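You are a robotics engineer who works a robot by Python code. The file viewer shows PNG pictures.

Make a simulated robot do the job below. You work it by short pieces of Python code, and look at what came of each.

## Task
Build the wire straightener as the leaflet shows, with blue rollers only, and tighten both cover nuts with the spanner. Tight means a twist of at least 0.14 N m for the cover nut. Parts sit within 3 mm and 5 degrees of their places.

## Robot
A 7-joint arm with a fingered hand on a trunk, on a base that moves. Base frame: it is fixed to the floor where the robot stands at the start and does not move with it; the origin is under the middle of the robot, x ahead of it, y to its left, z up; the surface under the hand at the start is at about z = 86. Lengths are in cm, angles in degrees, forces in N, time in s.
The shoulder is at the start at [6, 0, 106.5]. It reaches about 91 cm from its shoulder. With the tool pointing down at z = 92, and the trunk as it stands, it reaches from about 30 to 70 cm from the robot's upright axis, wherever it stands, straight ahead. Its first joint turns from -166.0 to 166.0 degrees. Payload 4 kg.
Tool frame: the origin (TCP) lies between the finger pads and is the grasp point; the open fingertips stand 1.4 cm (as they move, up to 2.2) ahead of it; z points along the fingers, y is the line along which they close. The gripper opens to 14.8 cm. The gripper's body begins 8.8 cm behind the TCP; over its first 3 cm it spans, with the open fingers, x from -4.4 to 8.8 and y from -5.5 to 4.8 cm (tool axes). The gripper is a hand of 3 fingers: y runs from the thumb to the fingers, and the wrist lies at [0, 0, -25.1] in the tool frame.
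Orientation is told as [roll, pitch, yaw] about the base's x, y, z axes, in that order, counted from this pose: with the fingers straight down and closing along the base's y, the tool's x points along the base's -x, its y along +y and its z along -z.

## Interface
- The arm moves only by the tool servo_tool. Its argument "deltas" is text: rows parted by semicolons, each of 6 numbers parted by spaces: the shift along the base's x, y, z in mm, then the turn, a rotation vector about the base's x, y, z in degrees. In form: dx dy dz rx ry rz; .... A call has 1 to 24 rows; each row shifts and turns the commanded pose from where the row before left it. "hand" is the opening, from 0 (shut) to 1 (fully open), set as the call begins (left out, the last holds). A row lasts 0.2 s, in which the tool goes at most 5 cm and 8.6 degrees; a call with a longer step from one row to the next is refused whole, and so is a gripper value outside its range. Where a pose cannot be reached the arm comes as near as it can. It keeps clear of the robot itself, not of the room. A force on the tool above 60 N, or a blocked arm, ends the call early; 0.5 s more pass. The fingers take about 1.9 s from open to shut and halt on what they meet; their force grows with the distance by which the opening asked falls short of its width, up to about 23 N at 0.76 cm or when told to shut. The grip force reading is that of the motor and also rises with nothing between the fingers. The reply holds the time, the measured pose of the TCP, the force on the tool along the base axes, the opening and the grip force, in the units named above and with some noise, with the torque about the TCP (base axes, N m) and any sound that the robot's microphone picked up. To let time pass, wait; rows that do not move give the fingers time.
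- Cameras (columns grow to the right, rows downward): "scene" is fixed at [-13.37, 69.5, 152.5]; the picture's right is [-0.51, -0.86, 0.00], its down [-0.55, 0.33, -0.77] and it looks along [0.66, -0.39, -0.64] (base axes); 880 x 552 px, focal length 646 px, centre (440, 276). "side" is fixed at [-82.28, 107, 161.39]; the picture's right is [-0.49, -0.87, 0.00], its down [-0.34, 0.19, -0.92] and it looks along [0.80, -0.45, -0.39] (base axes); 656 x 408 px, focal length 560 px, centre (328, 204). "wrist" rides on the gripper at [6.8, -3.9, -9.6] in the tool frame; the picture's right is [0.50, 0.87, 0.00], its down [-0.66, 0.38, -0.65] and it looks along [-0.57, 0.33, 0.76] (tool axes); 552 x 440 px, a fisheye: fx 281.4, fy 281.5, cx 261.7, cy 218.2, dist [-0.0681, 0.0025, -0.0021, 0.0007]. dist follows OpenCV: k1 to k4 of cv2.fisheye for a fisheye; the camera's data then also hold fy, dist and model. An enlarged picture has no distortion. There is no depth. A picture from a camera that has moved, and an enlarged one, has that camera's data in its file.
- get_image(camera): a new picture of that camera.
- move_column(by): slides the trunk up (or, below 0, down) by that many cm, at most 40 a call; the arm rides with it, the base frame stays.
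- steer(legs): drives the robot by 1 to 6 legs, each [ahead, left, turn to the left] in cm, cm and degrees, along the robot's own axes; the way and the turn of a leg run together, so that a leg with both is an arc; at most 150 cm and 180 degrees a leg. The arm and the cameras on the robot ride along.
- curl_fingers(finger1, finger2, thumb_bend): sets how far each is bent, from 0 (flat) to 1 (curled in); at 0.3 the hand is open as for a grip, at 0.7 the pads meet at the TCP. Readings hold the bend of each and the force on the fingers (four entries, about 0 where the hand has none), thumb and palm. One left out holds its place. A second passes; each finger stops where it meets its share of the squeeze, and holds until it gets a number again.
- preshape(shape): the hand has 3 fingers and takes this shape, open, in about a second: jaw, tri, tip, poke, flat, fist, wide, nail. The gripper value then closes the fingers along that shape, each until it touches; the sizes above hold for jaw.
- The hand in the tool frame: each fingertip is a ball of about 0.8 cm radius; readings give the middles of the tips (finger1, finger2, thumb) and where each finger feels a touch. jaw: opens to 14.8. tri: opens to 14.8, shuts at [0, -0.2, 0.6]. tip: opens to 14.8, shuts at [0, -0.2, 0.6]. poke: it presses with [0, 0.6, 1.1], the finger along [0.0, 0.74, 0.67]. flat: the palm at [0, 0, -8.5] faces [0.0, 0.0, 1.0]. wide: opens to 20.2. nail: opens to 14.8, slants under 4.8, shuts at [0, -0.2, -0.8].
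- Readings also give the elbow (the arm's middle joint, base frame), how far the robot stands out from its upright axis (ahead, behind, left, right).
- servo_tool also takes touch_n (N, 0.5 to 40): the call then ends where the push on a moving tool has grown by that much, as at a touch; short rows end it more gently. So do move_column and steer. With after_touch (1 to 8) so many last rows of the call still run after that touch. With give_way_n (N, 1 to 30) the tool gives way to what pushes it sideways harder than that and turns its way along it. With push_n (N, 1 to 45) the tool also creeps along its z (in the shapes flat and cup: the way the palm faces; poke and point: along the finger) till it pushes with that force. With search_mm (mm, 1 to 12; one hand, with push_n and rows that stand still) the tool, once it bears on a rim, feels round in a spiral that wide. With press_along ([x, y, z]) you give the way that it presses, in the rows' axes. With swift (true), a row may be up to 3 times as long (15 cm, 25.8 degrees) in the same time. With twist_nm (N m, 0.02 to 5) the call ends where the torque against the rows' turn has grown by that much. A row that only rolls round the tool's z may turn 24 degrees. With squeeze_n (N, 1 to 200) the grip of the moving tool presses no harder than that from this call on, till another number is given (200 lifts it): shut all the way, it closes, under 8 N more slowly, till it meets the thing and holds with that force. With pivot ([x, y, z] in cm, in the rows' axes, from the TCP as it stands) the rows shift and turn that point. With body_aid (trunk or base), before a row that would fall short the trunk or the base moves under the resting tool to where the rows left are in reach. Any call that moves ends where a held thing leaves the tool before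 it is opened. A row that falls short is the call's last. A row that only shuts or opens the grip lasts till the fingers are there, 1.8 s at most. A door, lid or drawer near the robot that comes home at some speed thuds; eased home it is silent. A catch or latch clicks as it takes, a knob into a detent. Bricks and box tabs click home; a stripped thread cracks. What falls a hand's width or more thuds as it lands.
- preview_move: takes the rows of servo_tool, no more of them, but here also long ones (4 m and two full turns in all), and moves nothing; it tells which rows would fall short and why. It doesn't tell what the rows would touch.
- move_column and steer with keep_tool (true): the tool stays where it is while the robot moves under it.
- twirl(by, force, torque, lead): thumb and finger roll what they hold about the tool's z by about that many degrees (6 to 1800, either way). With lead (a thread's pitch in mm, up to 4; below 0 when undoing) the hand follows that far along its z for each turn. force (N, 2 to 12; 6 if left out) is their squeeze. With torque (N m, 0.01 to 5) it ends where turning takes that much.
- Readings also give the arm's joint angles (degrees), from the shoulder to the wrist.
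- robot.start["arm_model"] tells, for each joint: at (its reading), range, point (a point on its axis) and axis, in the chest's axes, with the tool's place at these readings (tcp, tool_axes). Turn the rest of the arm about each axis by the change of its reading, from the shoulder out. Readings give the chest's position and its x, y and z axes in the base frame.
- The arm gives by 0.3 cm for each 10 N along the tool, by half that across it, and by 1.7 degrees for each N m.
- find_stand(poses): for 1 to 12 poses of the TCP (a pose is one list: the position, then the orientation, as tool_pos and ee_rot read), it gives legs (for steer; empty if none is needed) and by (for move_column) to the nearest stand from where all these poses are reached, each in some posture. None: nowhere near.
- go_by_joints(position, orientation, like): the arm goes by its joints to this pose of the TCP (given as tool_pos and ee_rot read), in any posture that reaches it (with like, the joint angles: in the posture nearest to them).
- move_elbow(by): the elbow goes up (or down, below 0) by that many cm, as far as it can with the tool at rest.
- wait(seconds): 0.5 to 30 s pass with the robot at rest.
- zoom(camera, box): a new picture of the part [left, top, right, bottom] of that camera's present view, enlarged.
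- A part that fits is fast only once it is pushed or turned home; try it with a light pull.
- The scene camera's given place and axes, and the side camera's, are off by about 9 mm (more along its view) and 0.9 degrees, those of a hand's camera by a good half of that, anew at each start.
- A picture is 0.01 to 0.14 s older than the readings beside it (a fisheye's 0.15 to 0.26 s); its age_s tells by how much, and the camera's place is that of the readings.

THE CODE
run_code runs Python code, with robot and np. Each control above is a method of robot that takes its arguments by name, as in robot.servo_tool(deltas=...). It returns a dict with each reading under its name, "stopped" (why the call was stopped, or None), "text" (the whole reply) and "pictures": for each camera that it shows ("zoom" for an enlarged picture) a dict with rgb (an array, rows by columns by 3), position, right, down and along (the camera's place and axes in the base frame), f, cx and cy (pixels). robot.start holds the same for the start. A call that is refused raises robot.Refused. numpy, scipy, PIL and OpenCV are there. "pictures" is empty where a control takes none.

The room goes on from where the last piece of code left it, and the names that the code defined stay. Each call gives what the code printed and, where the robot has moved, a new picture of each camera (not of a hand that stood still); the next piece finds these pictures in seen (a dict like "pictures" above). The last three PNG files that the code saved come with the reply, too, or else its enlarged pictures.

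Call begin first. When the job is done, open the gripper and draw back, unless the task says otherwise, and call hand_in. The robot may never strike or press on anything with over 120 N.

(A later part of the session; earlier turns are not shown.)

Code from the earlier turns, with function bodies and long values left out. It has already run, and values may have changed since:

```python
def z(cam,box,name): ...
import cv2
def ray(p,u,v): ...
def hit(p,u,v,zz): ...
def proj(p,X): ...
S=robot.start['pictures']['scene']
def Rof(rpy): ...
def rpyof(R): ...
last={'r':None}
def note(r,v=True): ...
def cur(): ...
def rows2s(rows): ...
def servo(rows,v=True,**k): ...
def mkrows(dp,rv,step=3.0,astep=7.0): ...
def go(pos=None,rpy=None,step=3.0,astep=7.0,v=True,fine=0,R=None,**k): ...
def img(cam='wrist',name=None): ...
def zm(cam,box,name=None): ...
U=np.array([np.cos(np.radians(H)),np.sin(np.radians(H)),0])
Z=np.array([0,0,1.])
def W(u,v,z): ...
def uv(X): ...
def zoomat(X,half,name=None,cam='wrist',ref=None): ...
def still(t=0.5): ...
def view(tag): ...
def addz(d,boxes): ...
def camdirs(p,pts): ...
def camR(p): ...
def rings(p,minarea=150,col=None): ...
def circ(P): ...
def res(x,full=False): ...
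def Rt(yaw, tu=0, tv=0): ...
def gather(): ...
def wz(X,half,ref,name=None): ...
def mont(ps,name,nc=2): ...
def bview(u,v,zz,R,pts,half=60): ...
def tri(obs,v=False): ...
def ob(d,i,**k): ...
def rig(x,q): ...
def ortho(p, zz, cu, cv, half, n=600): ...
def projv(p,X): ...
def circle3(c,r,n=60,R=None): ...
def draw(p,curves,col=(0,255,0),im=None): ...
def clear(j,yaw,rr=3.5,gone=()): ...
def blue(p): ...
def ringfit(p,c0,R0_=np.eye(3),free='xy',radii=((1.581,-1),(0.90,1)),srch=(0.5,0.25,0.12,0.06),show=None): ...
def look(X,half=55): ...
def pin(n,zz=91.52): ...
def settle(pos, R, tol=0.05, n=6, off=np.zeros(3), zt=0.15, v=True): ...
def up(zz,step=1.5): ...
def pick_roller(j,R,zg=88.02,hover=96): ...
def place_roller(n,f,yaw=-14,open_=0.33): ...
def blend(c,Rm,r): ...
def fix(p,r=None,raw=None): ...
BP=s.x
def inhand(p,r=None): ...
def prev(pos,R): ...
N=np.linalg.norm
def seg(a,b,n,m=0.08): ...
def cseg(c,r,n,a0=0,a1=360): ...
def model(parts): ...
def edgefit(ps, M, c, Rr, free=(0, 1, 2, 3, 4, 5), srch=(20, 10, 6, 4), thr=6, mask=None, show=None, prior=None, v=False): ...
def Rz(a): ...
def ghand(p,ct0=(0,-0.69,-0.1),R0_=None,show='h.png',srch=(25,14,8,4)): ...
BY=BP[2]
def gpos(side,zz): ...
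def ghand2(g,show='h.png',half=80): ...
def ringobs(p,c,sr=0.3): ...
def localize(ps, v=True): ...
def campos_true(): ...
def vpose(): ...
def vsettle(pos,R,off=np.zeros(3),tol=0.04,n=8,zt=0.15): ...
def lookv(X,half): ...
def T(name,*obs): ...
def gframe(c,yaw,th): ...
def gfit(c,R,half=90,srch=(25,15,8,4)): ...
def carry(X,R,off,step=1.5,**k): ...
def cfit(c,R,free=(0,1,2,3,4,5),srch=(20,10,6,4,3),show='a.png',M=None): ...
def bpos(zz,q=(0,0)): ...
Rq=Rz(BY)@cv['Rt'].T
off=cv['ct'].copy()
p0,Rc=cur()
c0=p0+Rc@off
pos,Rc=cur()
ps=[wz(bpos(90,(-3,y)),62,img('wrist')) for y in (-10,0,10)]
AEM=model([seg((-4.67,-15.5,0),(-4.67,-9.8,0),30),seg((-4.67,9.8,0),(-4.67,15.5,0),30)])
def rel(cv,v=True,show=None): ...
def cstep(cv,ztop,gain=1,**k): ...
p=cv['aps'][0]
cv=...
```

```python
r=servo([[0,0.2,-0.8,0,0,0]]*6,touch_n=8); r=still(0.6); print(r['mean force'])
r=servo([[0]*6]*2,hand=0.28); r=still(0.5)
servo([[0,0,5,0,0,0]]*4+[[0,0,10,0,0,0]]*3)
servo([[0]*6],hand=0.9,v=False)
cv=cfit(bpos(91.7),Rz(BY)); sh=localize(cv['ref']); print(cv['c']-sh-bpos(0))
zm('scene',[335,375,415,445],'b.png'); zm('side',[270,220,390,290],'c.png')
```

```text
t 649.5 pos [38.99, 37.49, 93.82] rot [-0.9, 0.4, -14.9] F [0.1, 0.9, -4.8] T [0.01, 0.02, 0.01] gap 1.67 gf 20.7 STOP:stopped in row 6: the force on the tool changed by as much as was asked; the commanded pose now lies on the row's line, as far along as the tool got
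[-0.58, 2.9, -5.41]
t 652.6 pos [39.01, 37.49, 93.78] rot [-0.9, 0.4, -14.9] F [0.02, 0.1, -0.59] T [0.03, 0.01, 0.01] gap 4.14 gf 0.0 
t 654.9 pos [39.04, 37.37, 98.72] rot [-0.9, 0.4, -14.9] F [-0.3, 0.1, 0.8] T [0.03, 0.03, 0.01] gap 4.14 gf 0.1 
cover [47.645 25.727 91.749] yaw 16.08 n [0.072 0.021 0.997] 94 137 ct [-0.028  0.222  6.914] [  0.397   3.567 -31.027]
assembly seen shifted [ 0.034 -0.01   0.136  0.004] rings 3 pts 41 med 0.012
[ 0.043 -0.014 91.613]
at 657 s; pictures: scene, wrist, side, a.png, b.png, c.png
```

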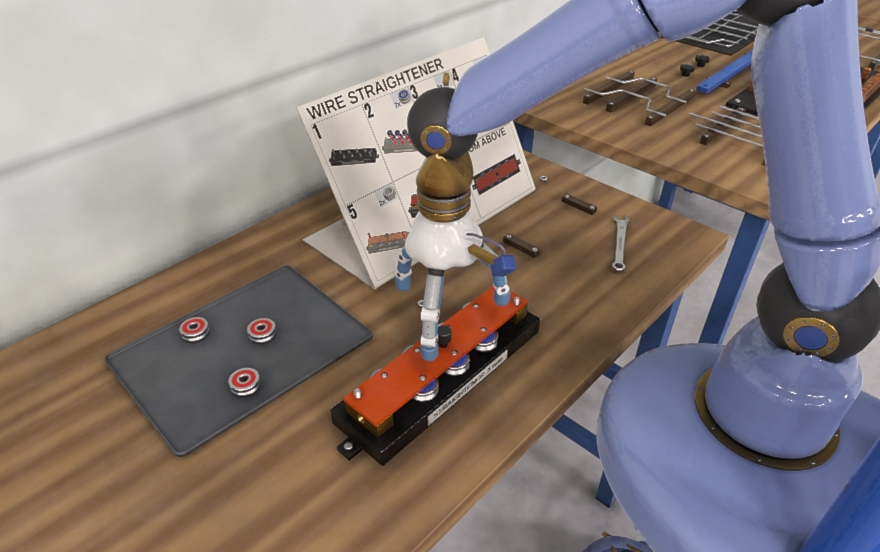

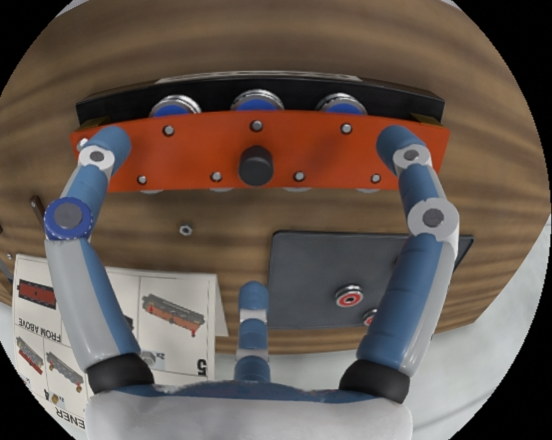

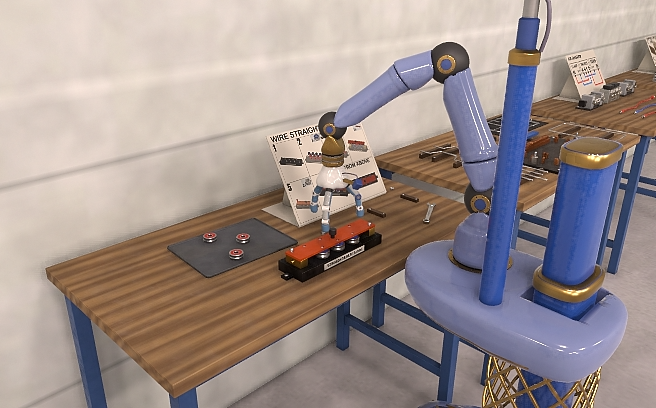

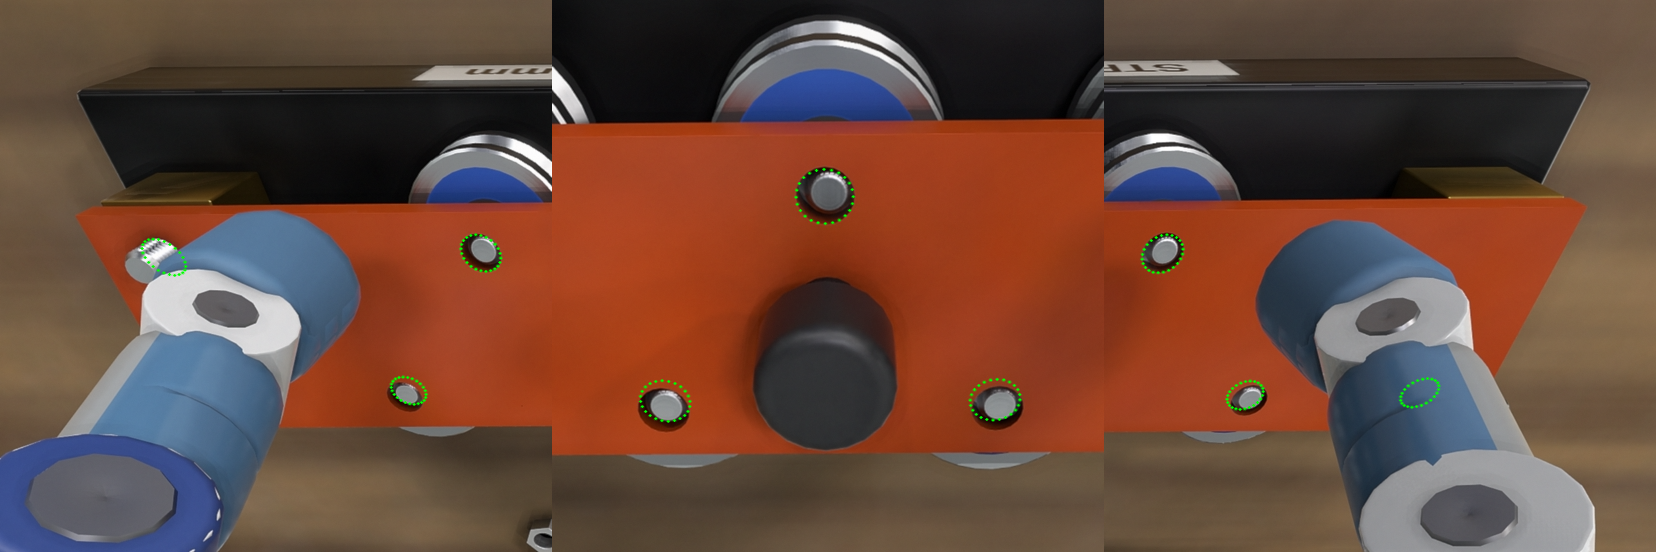

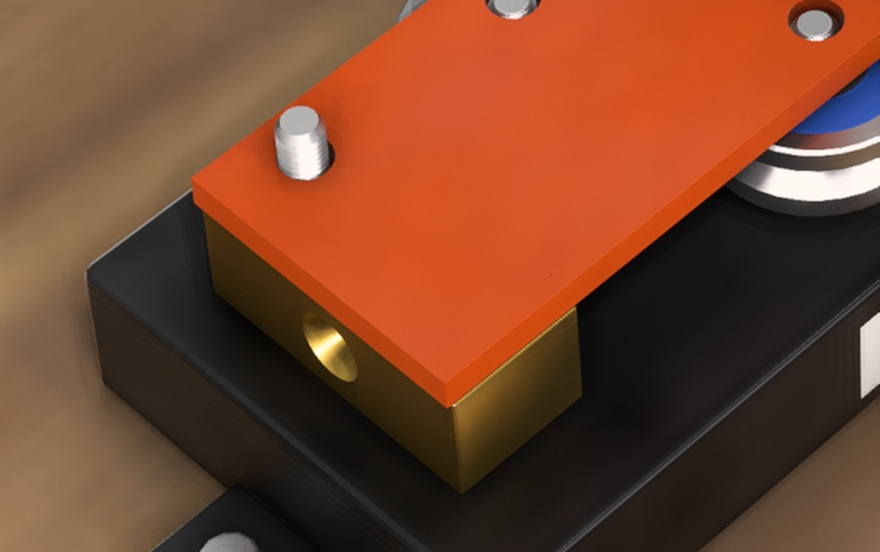

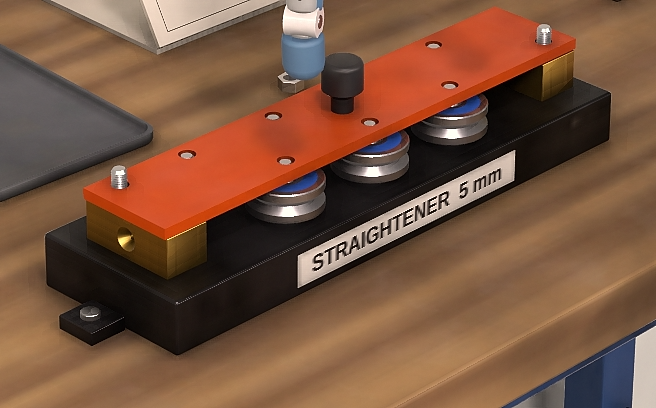

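```python
up(100)
r=note(robot.preshape(shape='nail'),False); servo([[0]*6],hand=0.22,v=False)
N1=W(59.9,18.3,86.65)
go(W(58,18.3,98),R=Rt(-14.5)); go(W(59.0,18.3,90.5),R=Rt(-14.5),step=1.5)
pa=look(N1,30)
up(97); go(W(59.9,19,97),R=Rt(-100),v=False); go(W(59.9,19,90.5),R=Rt(-100),step=1.5)
pb=look(N1,30)
mont([pa,pb],'a.png')
c=proj(S,N1); zm('scene',[c[0]-80,c[1]-90,c[0]+60,c[1]+30],'b.png')
```

```text
t 662.8 pos [51.19, 33.0, 98.1] rot [0.2, 0.4, -14.8] F [-1.1, 0.4, 0.2] T [0.05, 0.01, 0.0] gap 3.24 gf 0.0 
t 664.4 pos [51.79, 33.52, 90.48] rot [-0.1, 0.0, -14.3] F [0.4, 0.6, -0.2] T [-0.01, 0.02, -0.01] gap 3.24 gf 0.0 
t 670.6 pos [52.65, 34.37, 90.39] rot [0.1, -0.1, -100.0] F [0.4, 0.7, -1.1] T [-0.01, -0.02, 0.0] gap 3.24 gf 0.0
at 671 s; pictures: scene, wrist, side, a.png, b.png
```

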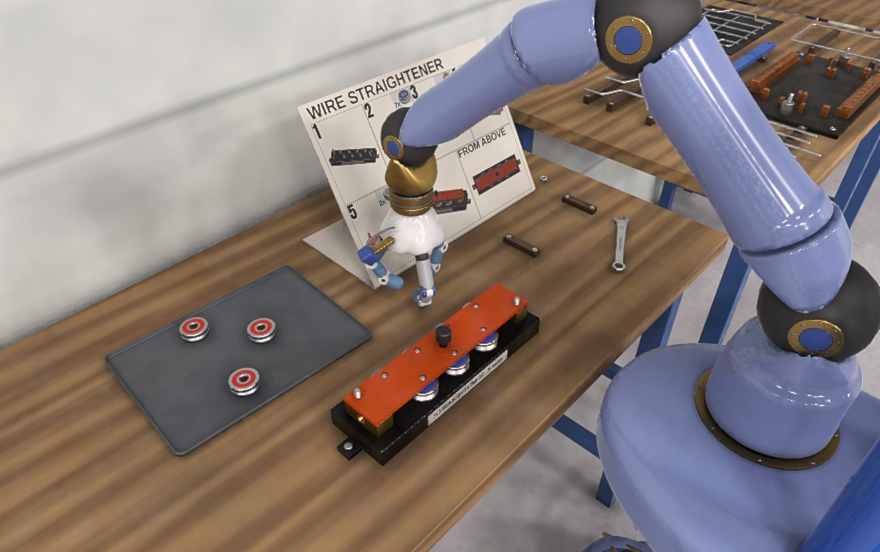

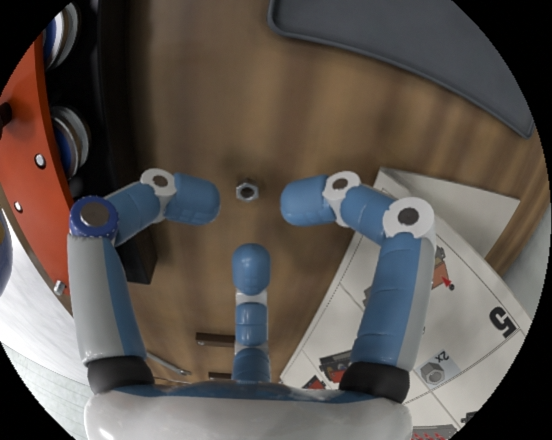

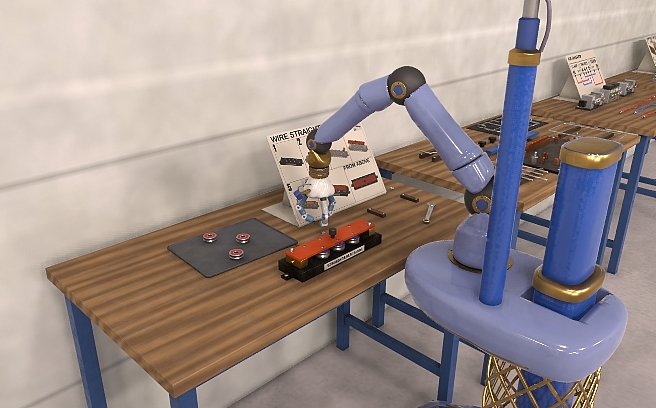

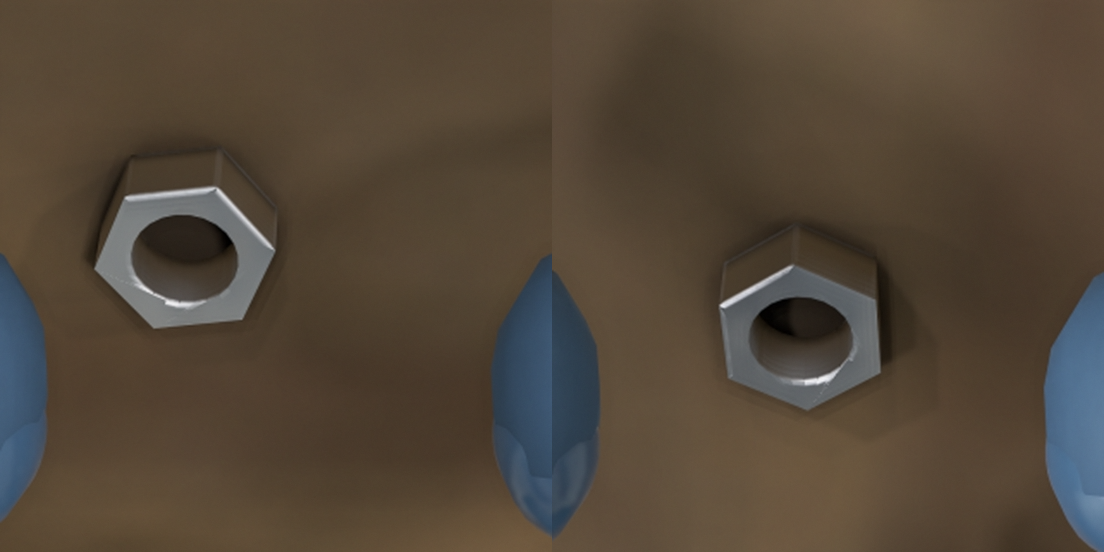

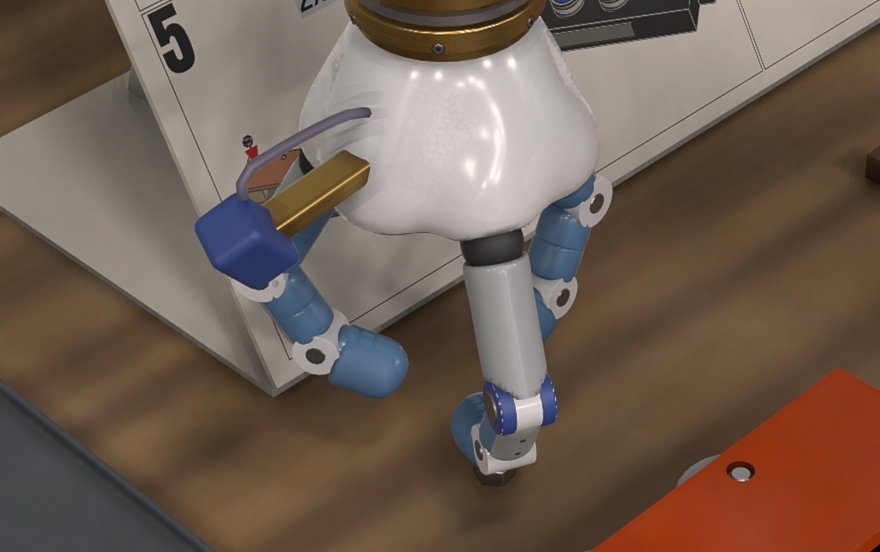

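```python
T('nut',(pa,184,259),(pb,248,340))
def hexm(af=1.3,rh=0.435,hole=True,z=0):
    rc=af/2/np.cos(np.pi/6); P=[(rc*np.cos(np.radians(30+60*i)),rc*np.sin(np.radians(30+60*i)),z) for i in range(7)]
    return [seg(P[i],P[i+1],10,0.15) for i in range(6)]+([cseg((0,0,z),rh,30)] if hole else [])
NM=model(hexm())   # object x axis = normal of a flat
for pp,pts in ((pa,[(125,196),(216,188),(274,251),(242,320),(157,328),(95,268)]),(pb,[(168,307),(243,265),(324,303),(328,373),(256,410),(176,377)])):
    P=np.array([hit(pp,a_,b_,86.7) for a_,b_ in pts]); c=P.mean(0); print(uv(c),N(P-c,axis=1),(np.degrees(np.arctan2(*(P-c)[:,1::-1].T))-30)%60)
ny=((np.degrees(np.arctan2(*(P-c)[:,1::-1].T))-30)%60).mean()
nf=edgefit(pb,NM,c,Rz(ny),free=(0,1,5),srch=(8,5,3),show='a.png'); print(uv(nf['c']),nf['yaw'],nf['inl'])
print(N(hit(pb,243,265,86.7)[:2]-hit(pb,243,225,86.03)[:2]))
```

```text
nut [59.716 17.555 86.537] [0.053, 0.053]
[59.661 17.541 86.7  ] [0.755 0.74  0.734 0.752 0.74  0.745] [22.3   23.649 22.726 22.398 24.678 22.474]
[59.693 17.725 86.7  ] [0.738 0.751 0.73  0.738 0.739 0.738] [23.203 22.426 21.398 22.74  23.086 21.674]
[59.69  17.733 86.7  ] 23.04835002643443 88
0.05976717006333864
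at 671 s; pictures: a.png
```

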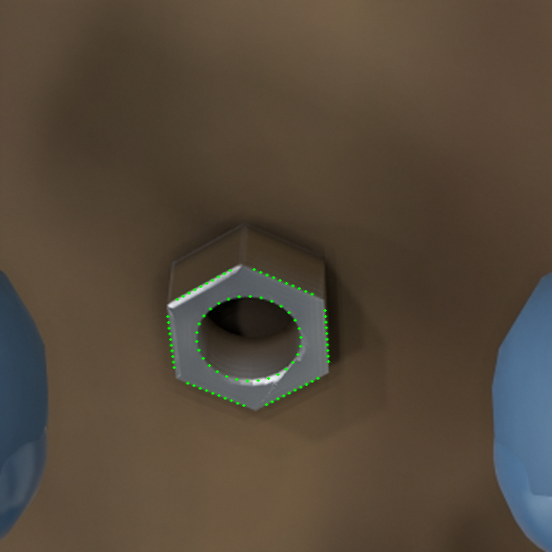

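```python
def nutfit(c,yaw,free=(0,1,5),half=30,srch=(30,15,8,4),show='a.png',R=None,M=None):
    p=look(c,half); g=edgefit(p,M or NM,c,Rz(yaw) if R is None else R,free=free,srch=srch,show=show,thr=10)
    g['ct']=p['Rtool'].T@(g['c']-p['ptool']); g['Rt']=p['Rtool'].T@g['R']; g['p']=p
    print('nut',uv(g['c']),'yaw %.1f'%g['yaw'],'n',g['R'][:,2],g['inl'],g['n'],'ct',g['ct']); return g
nc=W(59.69,17.62,86.68); Rn=Rt(-7)
up(96); go([nc[0],nc[1],96],R=Rn,hand=0.165,v=False); go([nc[0],nc[1],88.6],R=Rn,step=1.5)
nf=nutfit(nc,23); nc=nf['c']
settle([nc[0],nc[1],87.2],Rn,tol=0.07,n=4)
nf=nutfit(nc,23); print(last['r']['fingertips'])
r=servo([[0,0,-1,0,0,0]]*14,touch_n=2.5); print(r['text'])
nf=nutfit(nc,23,half=45)
```

```text
t 676.9 pos [52.88, 32.98, 88.53] rot [-0.1, 0.1, -7.0] F [-0.2, 0.1, 0.1] T [0.0, 0.03, -0.02] gap 2.37 gf 0.2 
nut [59.677 17.603 86.68 ] yaw 23.0 n [0. 0. 1.] 86 90 ct [ 0.011 -0.073  1.968]
settled err [-0.087  0.041 -0.08 ] rot [0.0, 0.0, -7.0] n 3
nut [59.774 17.651 86.68 ] yaw 22.9 n [0. 0. 1.] 76 90 ct [-0.014  0.093  0.58 ]
[[1.79, 1.01, -0.81], [-1.59, 0.97, -0.79], [0.02, -2.02, -0.76]]
t 683.5 pos [52.92, 32.98, 85.96] rot [-0.1, 0.0, -7.0] F [-0.4, 0.1, 1.5] T [0.03, -0.01, -0.01] gap 2.38 gf 0.0 STOP:stopped in row 14: the force on the tool changed by as much as was asked; the commanded pose now lies on the row's line, as far along as the tool got
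t: 683.5
tool_pos: [52.92, 32.98, 85.96]
ee_rot: [-0.1, 0.0, -7.0]
force: [-0.4, 0.1, 1.5]
ft_torque: [0.03, -0.01, -0.01]
finger_gap: 2.38
gripper_force: 0.0
shape: nail
bend: [0.69, 0.69, 0.57]
finger forces: [0.2, 0.3, 0.0, 0.0, 0.5, 0.0]
fingertips: [[1.79, 1.01, -0.81], [-1.59, 0.97, -0.79], [0.02, -2.02, -0.76]]
touch: [-, -, [0.0, -1.99, 0.02]]
joint angles: [-2.2, 41.0, 12.6, 97.8, -12.2, 42.4, -47.0]
elbow: [32.61, 19.17, 132.34]
joints allow a turn about the tool's z of: [270.0, -160.0]
trunk travel left (down, up): [-53.0, 6.0]
robot x, y, heading: [3.88, 9.38, 15.4]
stands out: [61.2, 33.7, 33.9, 31.4]
chest position: [3.45, 9.4, 109.37]
chest axes: [[0.9652, 0.2617, 0.0], [-0.2617, 0.9652, -0.0001], [0.0, 0.0001, 1.0]]
stopped in row 14: the force on the tool changed by as much as was asked; the commanded pose now lies on the row's line, as far along as the tool got
nut [59.679 17.628 86.68 ] yaw 23.1 n [0. 0. 1.] 76 90 ct [ 0.14  -0.022 -0.698]
at 684 s; pictures: scene, wrist, side, a.png
```

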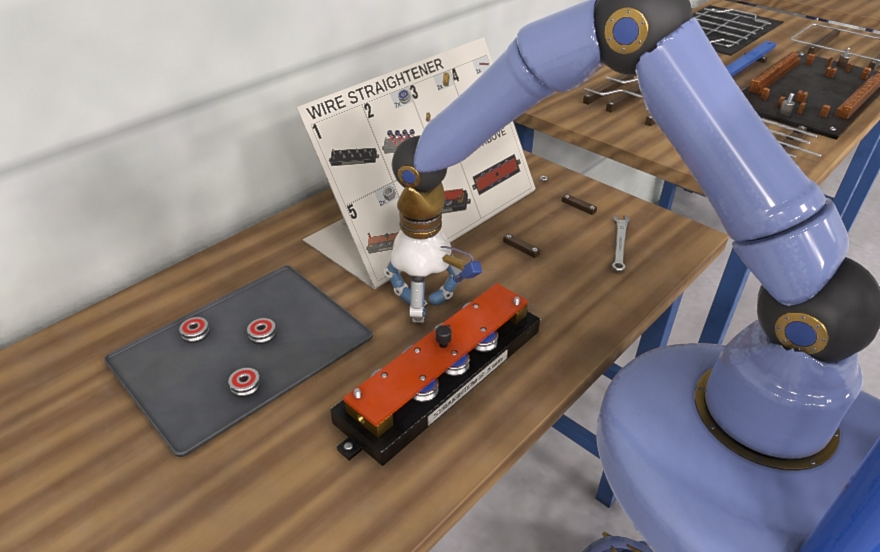

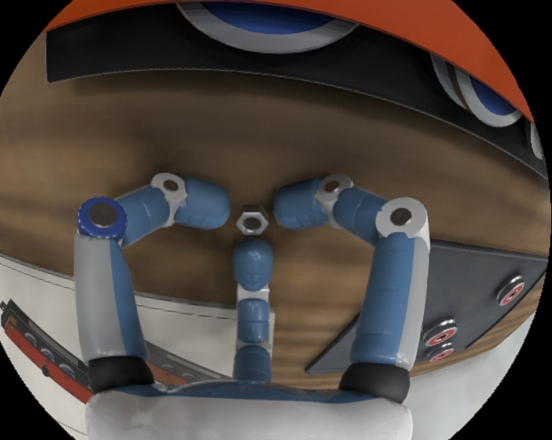

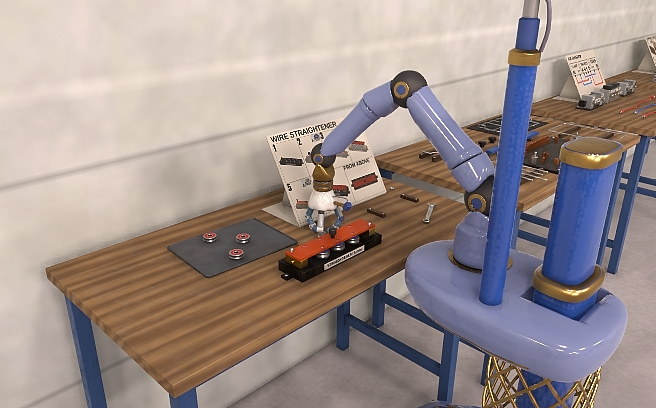

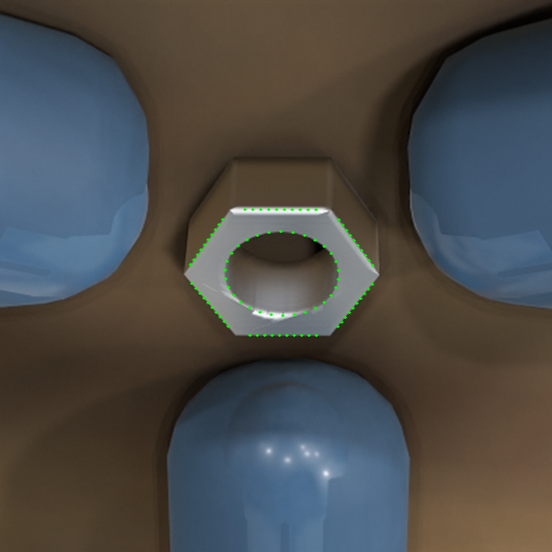

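```python
r=servo([[0]*6]*4,hand=0,squeeze_n=5,push_n=3); r=still(0.6); print(r['text'])
nf=nutfit(nc,23,half=35,show='b.png')
r=servo([[0,0,8,0,0,0]]*3); r=still(0.5); print(r['fingertips'],r['finger forces'],r['finger_gap'])
pos,Rc=cur(); nf=nutfit(pos+Rc@nf['ct'],23,half=35)
```

```text
t 685.6 pos [52.94, 33.05, 85.94] rot [0.0, 0.1, -7.1] F [0.14, 0.24, 2.41] T [0.0, 0.0, -0.03] gap 1.1 gf 5.2 
t: 686.2
tool_pos: [52.94, 33.05, 85.94]
ee_rot: [0.0, 0.1, -7.1]
force: [-0.8, -0.2, 3.5]
mean force: [0.3, -0.14, 3.39]
ft_torque: [0.0, -0.01, -0.02]
finger_gap: 1.1
gripper_force: 5.3
shape: nail
bend: [0.73, 0.73, 0.6]
finger forces: [4.7, 4.9, 0.0, 0.0, 3.3, 0.0]
fingertips: [[1.07, 0.54, -0.88], [-1.11, 0.54, -0.84], [-0.04, -1.3, -0.86]]
touch: [[0.73, 0.36, -0.56], [-0.61, 0.25, -0.62], [0.07, -0.59, -0.75]]
joint angles: [-2.3, 41.1, 12.6, 97.8, -12.2, 42.3, -46.9]
elbow: [32.62, 18.99, 132.45]
trunk travel left (down, up): [-53.0, 6.0]
robot x, y, heading: [3.88, 9.38, 15.4]
stands out: [60.6, 33.7, 33.9, 31.4]
chest position: [3.44, 9.4, 109.37]
chest axes: [[0.9652, 0.2617, 0.0001], [-0.2617, 0.9652, 0.0], [-0.0001, 0.0, 1.0]]
nut [59.732 17.682 86.68 ] yaw 23.3 n [0. 0. 1.] 21 35 ct [ 0.101 -0.04  -0.766]
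t 687.7 pos [52.86, 33.07, 88.22] rot [0.0, 0.1, -7.1] F [0.0, 0.3, 0.0] T [0.02, 0.03, -0.02] gap 0.98 gf 4.9 
[[1.09, 0.6, -0.8], [-1.11, 0.54, -0.84], [-0.04, -1.3, -0.86]] [3.3, 3.0, 0.0, 0.0, 3.0, 0.0] 0.98
nut [59.557 17.646 88.966] yaw 28.2 n [0. 0. 1.] 25 33 ct [ 0.178 -0.137 -0.758]
at 689 s; pictures: scene, wrist, side, b.png, a.png
```

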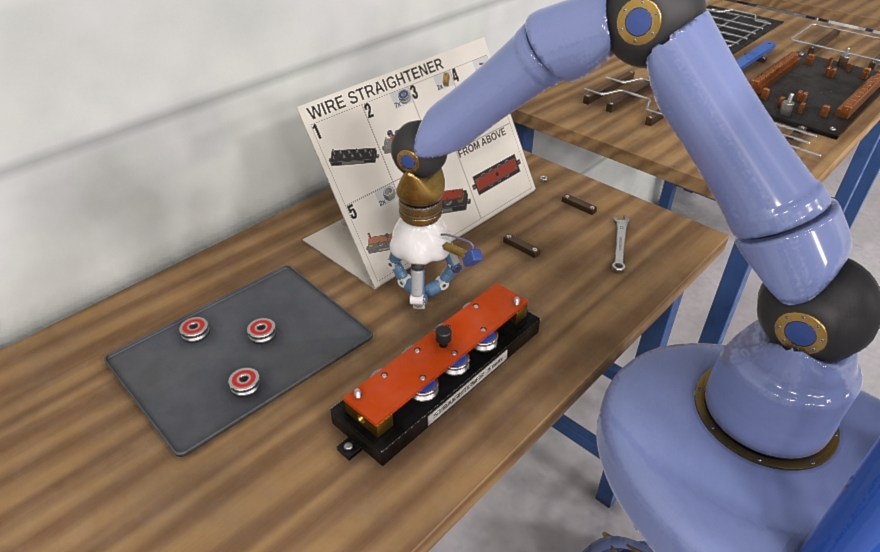

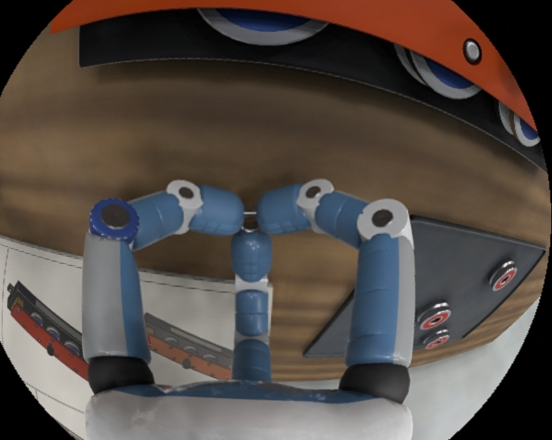

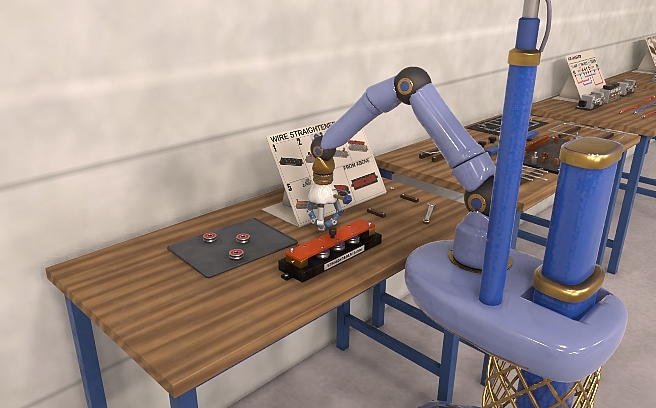

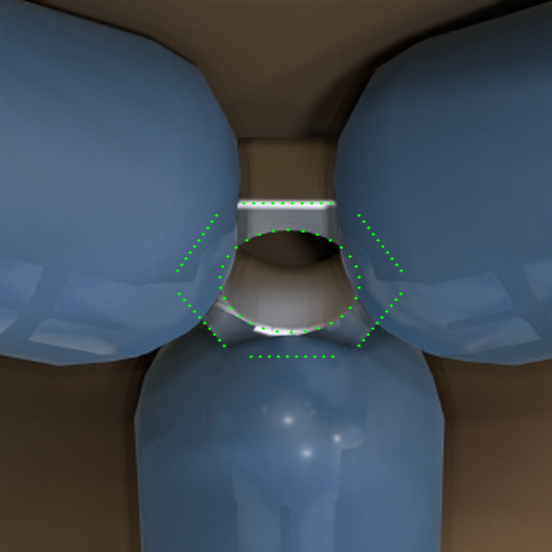

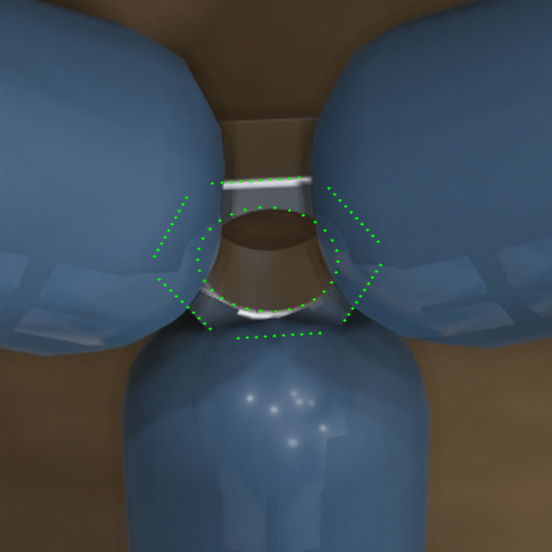

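```python
CO=model([seg((-2.9,-14.9,0),(-2.9,14.9,0),120,0.01),seg((2.9,-14.9,0),(2.9,14.9,0),120,0.01),seg((-2.9,14.9,0),(2.9,14.9,0),30),seg((-2.9,-14.9,0),(2.9,-14.9,0),30)])
up(97,step=0.8)
SL=pin('SL',92.63); SR=pin('SR',92.63)
Rn=Rt(-14)
go([SL[0],SL[1],97.5],R=Rn,step=1.5)
go(SL+[0,0,3.2],R=Rn,step=0.8)
pa=look(SL,35); ref=img('wrist'); pb=wz(SL,100,ref)
pos,Rc=cur(); pc=wz(pos+[0,0,0.6],30,ref)
im=draw(pa,[circle3(SL,0.3),circle3(SL-0.93*Z,0.45)])
im2=pb['rgb'].copy()
for q in projv(pb,bpos(91.7)+CO[0]@Rz(BY).T)-0.5: cv2.circle(im2,(int(q[0]*16),int(q[1]*16)),14,(0,255,0),-1,cv2.LINE_AA,4)
mont([im,im2,pc],'a.png',3); print(last['r']['fingertips'],last['r']['finger forces'])
```

```text
t 695.3 pos [37.02, 50.94, 97.48] rot [-0.1, -0.3, -13.9] F [-0.5, -0.1, -0.1] T [0.01, 0.01, 0.01] gap 0.93 gf 5.5 
t 696.3 pos [36.94, 51.17, 95.87] rot [0.0, 0.3, -14.4] F [-0.4, 0.0, -0.3] T [-0.01, 0.0, 0.0] gap 0.96 gf 4.7 
[[1.15, 0.58, -0.88], [-0.85, 0.6, -0.99], [0.07, -1.16, -0.88]] [3.1, 2.8, 0.1, 0.1, 2.8, 0.0]
at 697 s; pictures: scene, wrist, side, a.png
```

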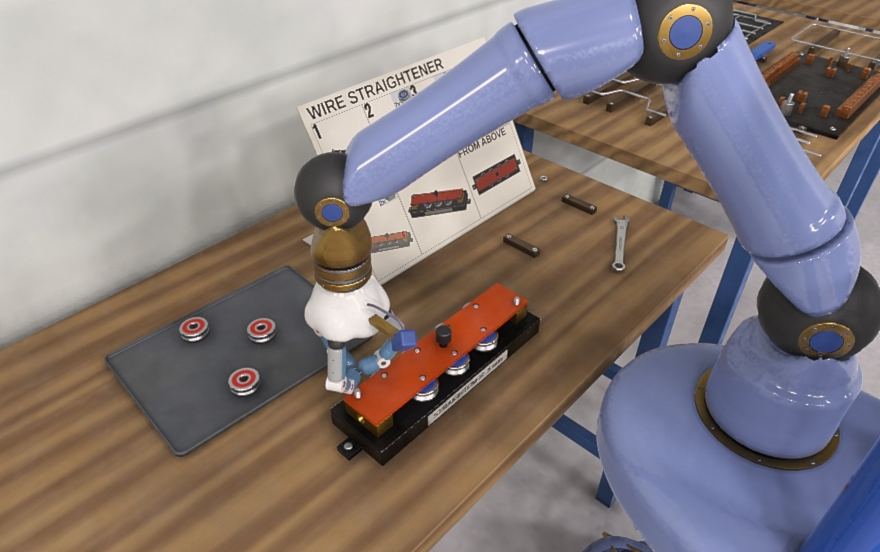

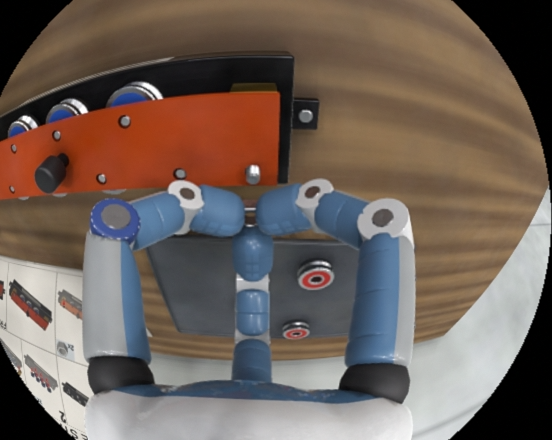

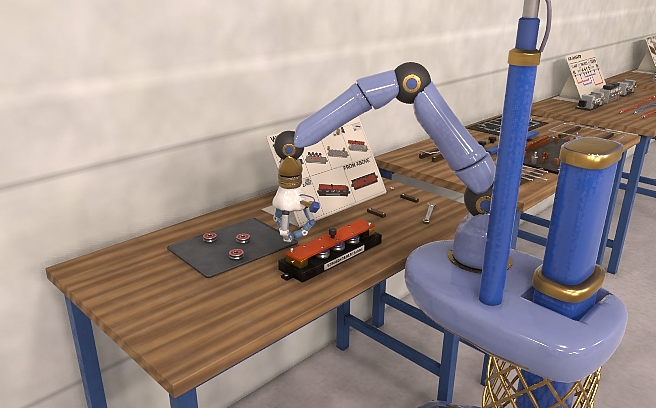

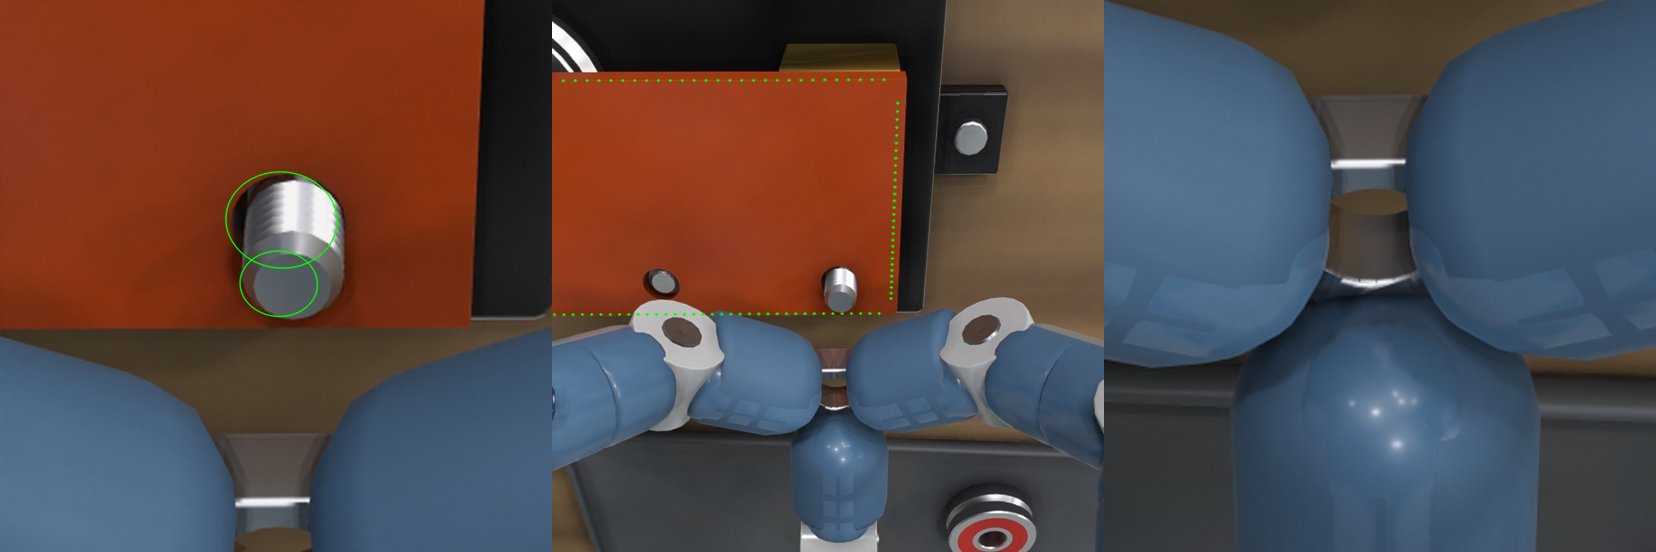

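```python
Xs=hit(pa,293,287,92.63); print('stud',Xs-SL)
def tool_hit(p,a_,b_,zt):
    d=p['Rtool'].T@ray(p,a_,b_); o=p['Rtool'].T@(p['position']-p['ptool']); return o+d*((zt-o[2])/d[2])
for zt in (-0.75,-0.65,-0.55,-0.45):
    a1=tool_hit(pc,264,189,zt); a2=tool_hit(pc,264,285,zt); e1=tool_hit(pc,264,162,zt); e2=tool_hit(pc,264,96,zt+0.65)
    print(zt,(a1+a2)/2,N(a1-a2),N(e1-(a1+a2)/2),e2-e1)
```

```text
stud [-0.005  0.113  0.   ]
-0.75 [ 0.393 -0.261 -0.75 ] 0.783850793727319 0.6012014976238194 [-0.014 -0.013  0.65 ]
-0.65 [ 0.315 -0.221 -0.65 ] 0.792134799352225 0.6075552024715695 [-0.01  -0.016  0.65 ]
-0.55 [ 0.236 -0.181 -0.55 ] 0.8004188049771309 0.6139089073193201 [-0.005 -0.018  0.65 ]
-0.45 [ 0.157 -0.141 -0.45 ] 0.808702810602039 0.6202626121670709 [-0.001 -0.021  0.65 ]
at 697 s; pictures: none, as the robot has not moved
```

```python
pq=nf['p']; print(pq['f'],pc['f'],pa['f'])
for zt in (-0.75,-0.65,-0.55):
    a1=tool_hit(pq,268,209,zt); a2=tool_hit(pq,268,313,zt); e1=tool_hit(pq,268,183,zt); e2=tool_hit(pq,268,119,zt+0.65)
    print(zt,(a1+a2)/2,N(a1-a2),N(e1-(a1+a2)/2),e2-e1)
def toolview(p,zt=-0.6,half=1.3,n=520):
    g=(np.arange(n)+0.5)/n*2*half-half; ex=np.array([0.5,0.866,0]); ey=np.array([-0.866,0.5,0])
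    Xt=g[None,:,None]*ex+g[:,None,None]*ey+np.array([0,0,zt]); X=p['ptool']+Xt.reshape(-1,3)@p['Rtool'].T
    q=projv(p,X).reshape(n,n,2).astype(np.float32)-0.5
    im=cv2.remap(p['rgb'],q[...,0],q[...,1],cv2.INTER_CUBIC); im=np.clip(im.astype(float)*1.6,0,255).astype(np.uint8)
    cv2.drawMarker(im,(n//2,n//2),(0,255,0)); cv2.circle(im,(n//2,n//2),int(0.435/half*n/2),(0,255,0)); return im
mont([toolview(pq),toolview(pc)],'a.png')
c=proj(S,cur()[0]); zm('scene',[c[0]-30,c[1]-25,c[0]+30,c[1]+30],'b.png')
```

```text
2059.2 2059.2 2059.2
-0.75 [ 0.161 -0.127 -0.75 ] 0.8729998402409044 0.6429073327459772 [-0.031 -0.004  0.65 ]
-0.65 [ 0.08  -0.085 -0.65 ] 0.8822260037467291 0.649701799248253 [-0.026 -0.006  0.65 ]
-0.55 [-0.001 -0.043 -0.55 ] 0.8914521672525522 0.6564962657505272 [-0.022 -0.009  0.65 ]
at 697 s; pictures: a.png, b.png
```

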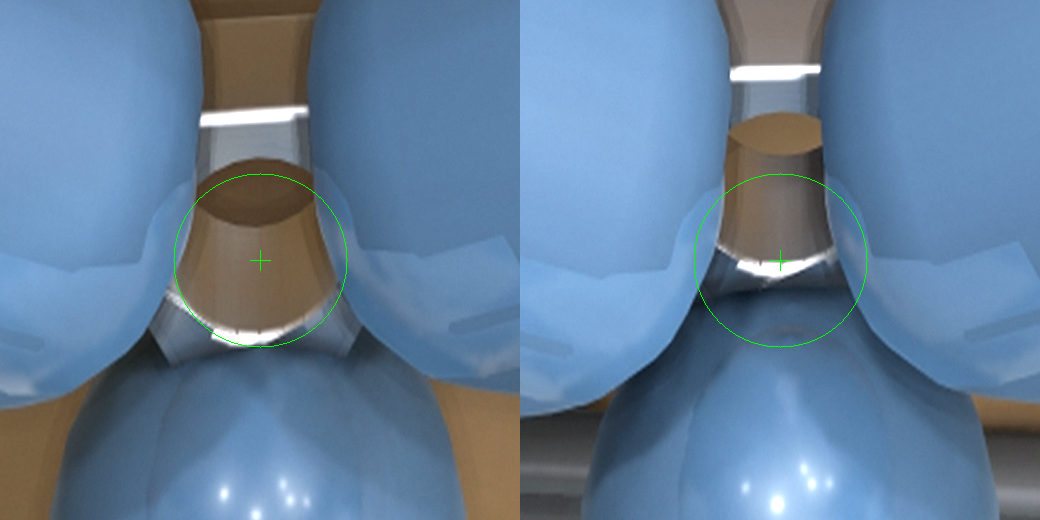

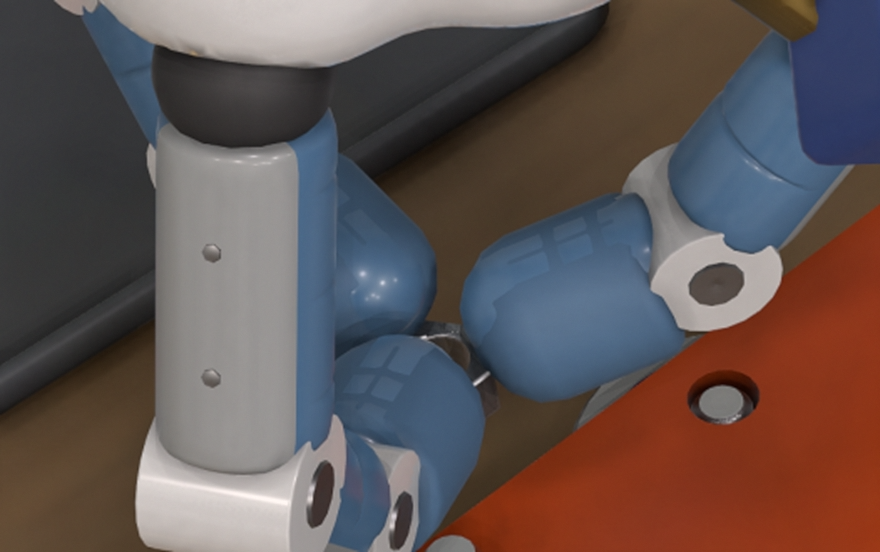

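```python
pos,Rc=pa['ptool'],pa['Rtool']
tgt=Xs-Rc@np.array([0.12,-0.07,0]); d=(tgt-pos)*10; print(d)
rows=[[d[0]/2,d[1]/2,-8,0,0,0]]*2+[[0,0,-5,0,0,0]]+[[0,0,-3,0,0,0]]+[[0,0,-1.5,0,0,0]]*8
r=servo(rows,touch_n=2.0); print(r['fingertips'],r['finger forces'])
ref=img('wrist'); pos,Rc=cur(); pc2=wz(pos+[0,0,0.4],37,ref); pb=wz(SL,100,ref)
mont([toolview(pc2),pb],'a.png')
c=proj(S,cur()[0]); zm('scene',[c[0]-45,c[1]-35,c[0]+45,c[1]+30],'b.png')
```

```text
[  1.792   0.659 -32.564]
t 699.6 pos [37.06, 51.16, 92.87] rot [0.0, 0.3, -14.4] F [-2.2, 0.1, 1.2] T [0.0, 0.02, 0.01] gap 0.96 gf 4.1 STOP:stopped in row 10: the force on the tool changed by as much as was asked; the commanded pose now lies on the row's line, as far along as the tool got
[[1.12, 0.53, -0.87], [-0.88, 0.52, -0.91], [-0.01, -1.34, -0.85]] [3.2, 1.9, 0.1, 0.1, 2.5, 0.0]
at 700 s; pictures: scene, wrist, side, a.png, b.png
```

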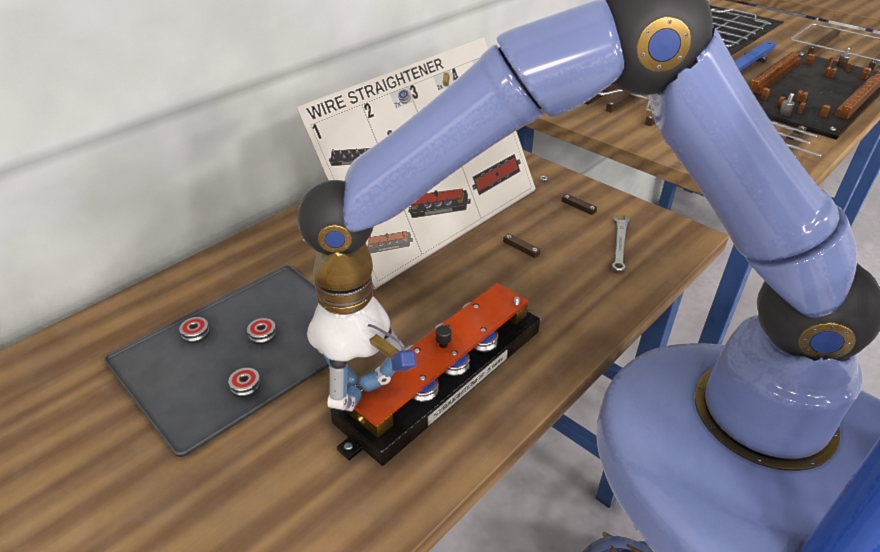

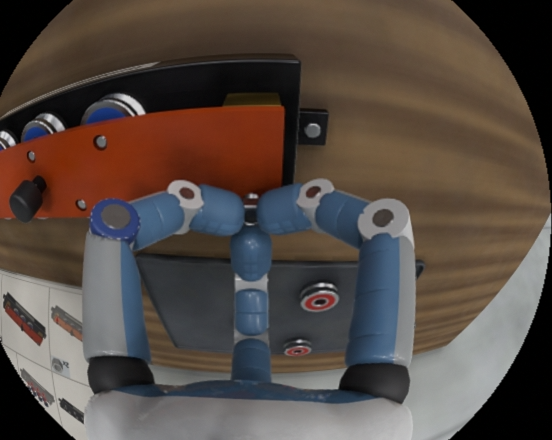

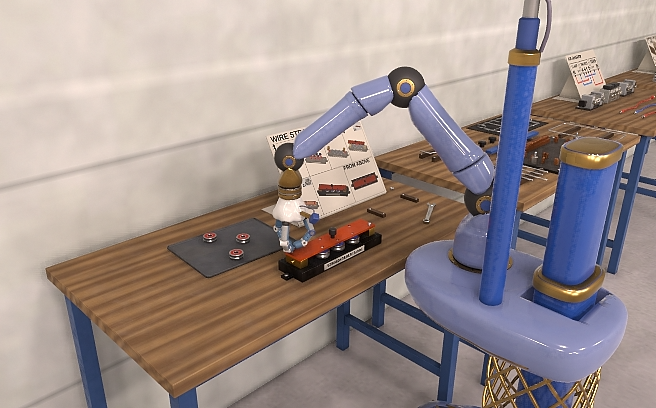

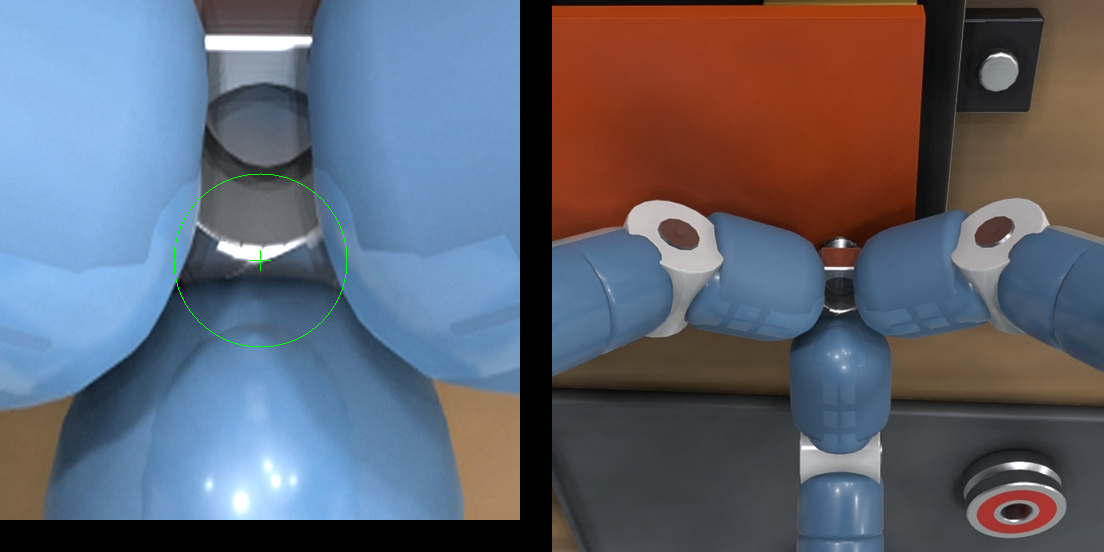

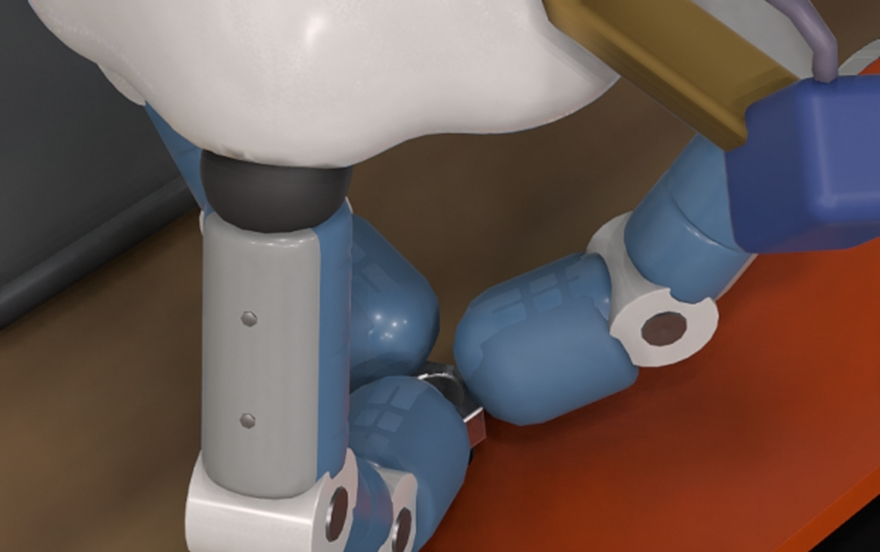

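```python
servo([list(-U*0.6)+[0,0,0]]*2)
r=servo([[0]*6]*3,push_n=2.5); print(r['fingertips'],r['finger forces'])
r=servo([[0,0,0,0,0,-7.5]]*12,push_n=2.5); print(r['text'])
ref=img('wrist'); pos,Rc=cur(); pc2=wz(pos+[0,0,0.4],37,ref); pb=wz(SL,100,ref)
mont([toolview(pc2),pb],'a.png')
c=proj(S,cur()[0]); zm('scene',[c[0]-45,c[1]-35,c[0]+45,c[1]+30],'b.png')
```

```text
t 700.4 pos [37.09, 50.99, 92.9] rot [0.0, 0.3, -14.4] F [0.0, 0.6, -0.9] T [-0.01, 0.01, -0.02] gap 0.92 gf 4.2 
t 701.2 pos [37.09, 51.03, 92.87] rot [0.0, 0.3, -14.4] F [-0.29, 0.42, 1.34] T [0.01, 0.01, -0.03] gap 0.96 gf 4.6 
[[1.14, 0.57, -0.8], [-0.88, 0.52, -0.91], [0.01, -1.18, -0.95]] [3.8, 3.3, 0.0, 0.0, 2.6, 0.0]
t 704.0 pos [37.07, 50.94, 92.75] rot [0.0, 0.2, -104.4] F [-1.9, -2.7, 3.3] T [-0.01, 0.0, 0.03] gap 0.92 gf 5.0 
t: 704.0
tool_pos: [37.07, 50.94, 92.75]
ee_rot: [0.0, 0.2, -104.4]
force: [-1.9, -2.7, 3.3]
ft_torque: [-0.01, 0.0, 0.03]
finger_gap: 0.92
gripper_force: 5.0
shape: nail
bend: [0.73, 0.73, 0.61]
finger forces: [2.6, 4.5, 0.1, 0.0, 4.9, 0.1]
fingertips: [[1.01, 0.59, -0.95], [-1.05, 0.46, -0.9], [0.03, -1.18, -0.79]]
touch: [[0.57, 0.34, -0.23], [-0.51, 0.31, -0.26], [0.09, -0.68, -0.18]]
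joint angles: [-43.3, 33.4, -4.5, 96.3, 3.2, 50.4, 67.2]
elbow: [20.84, 28.77, 135.73]
joints allow a turn about the tool's z of: [150.0, -280.0]
trunk travel left (down, up): [-53.0, 6.0]
robot x, y, heading: [3.88, 9.38, 15.4]
stands out: [49.6, 33.7, 42.3, 31.4]
chest position: [3.52, 9.37, 109.5]
chest axes: [[0.9652, 0.2617, 0.0004], [-0.2617, 0.9652, 0.0001], [-0.0003, -0.0002, 1.0]]
at 704 s; pictures: scene, wrist, side, a.png, b.png
```

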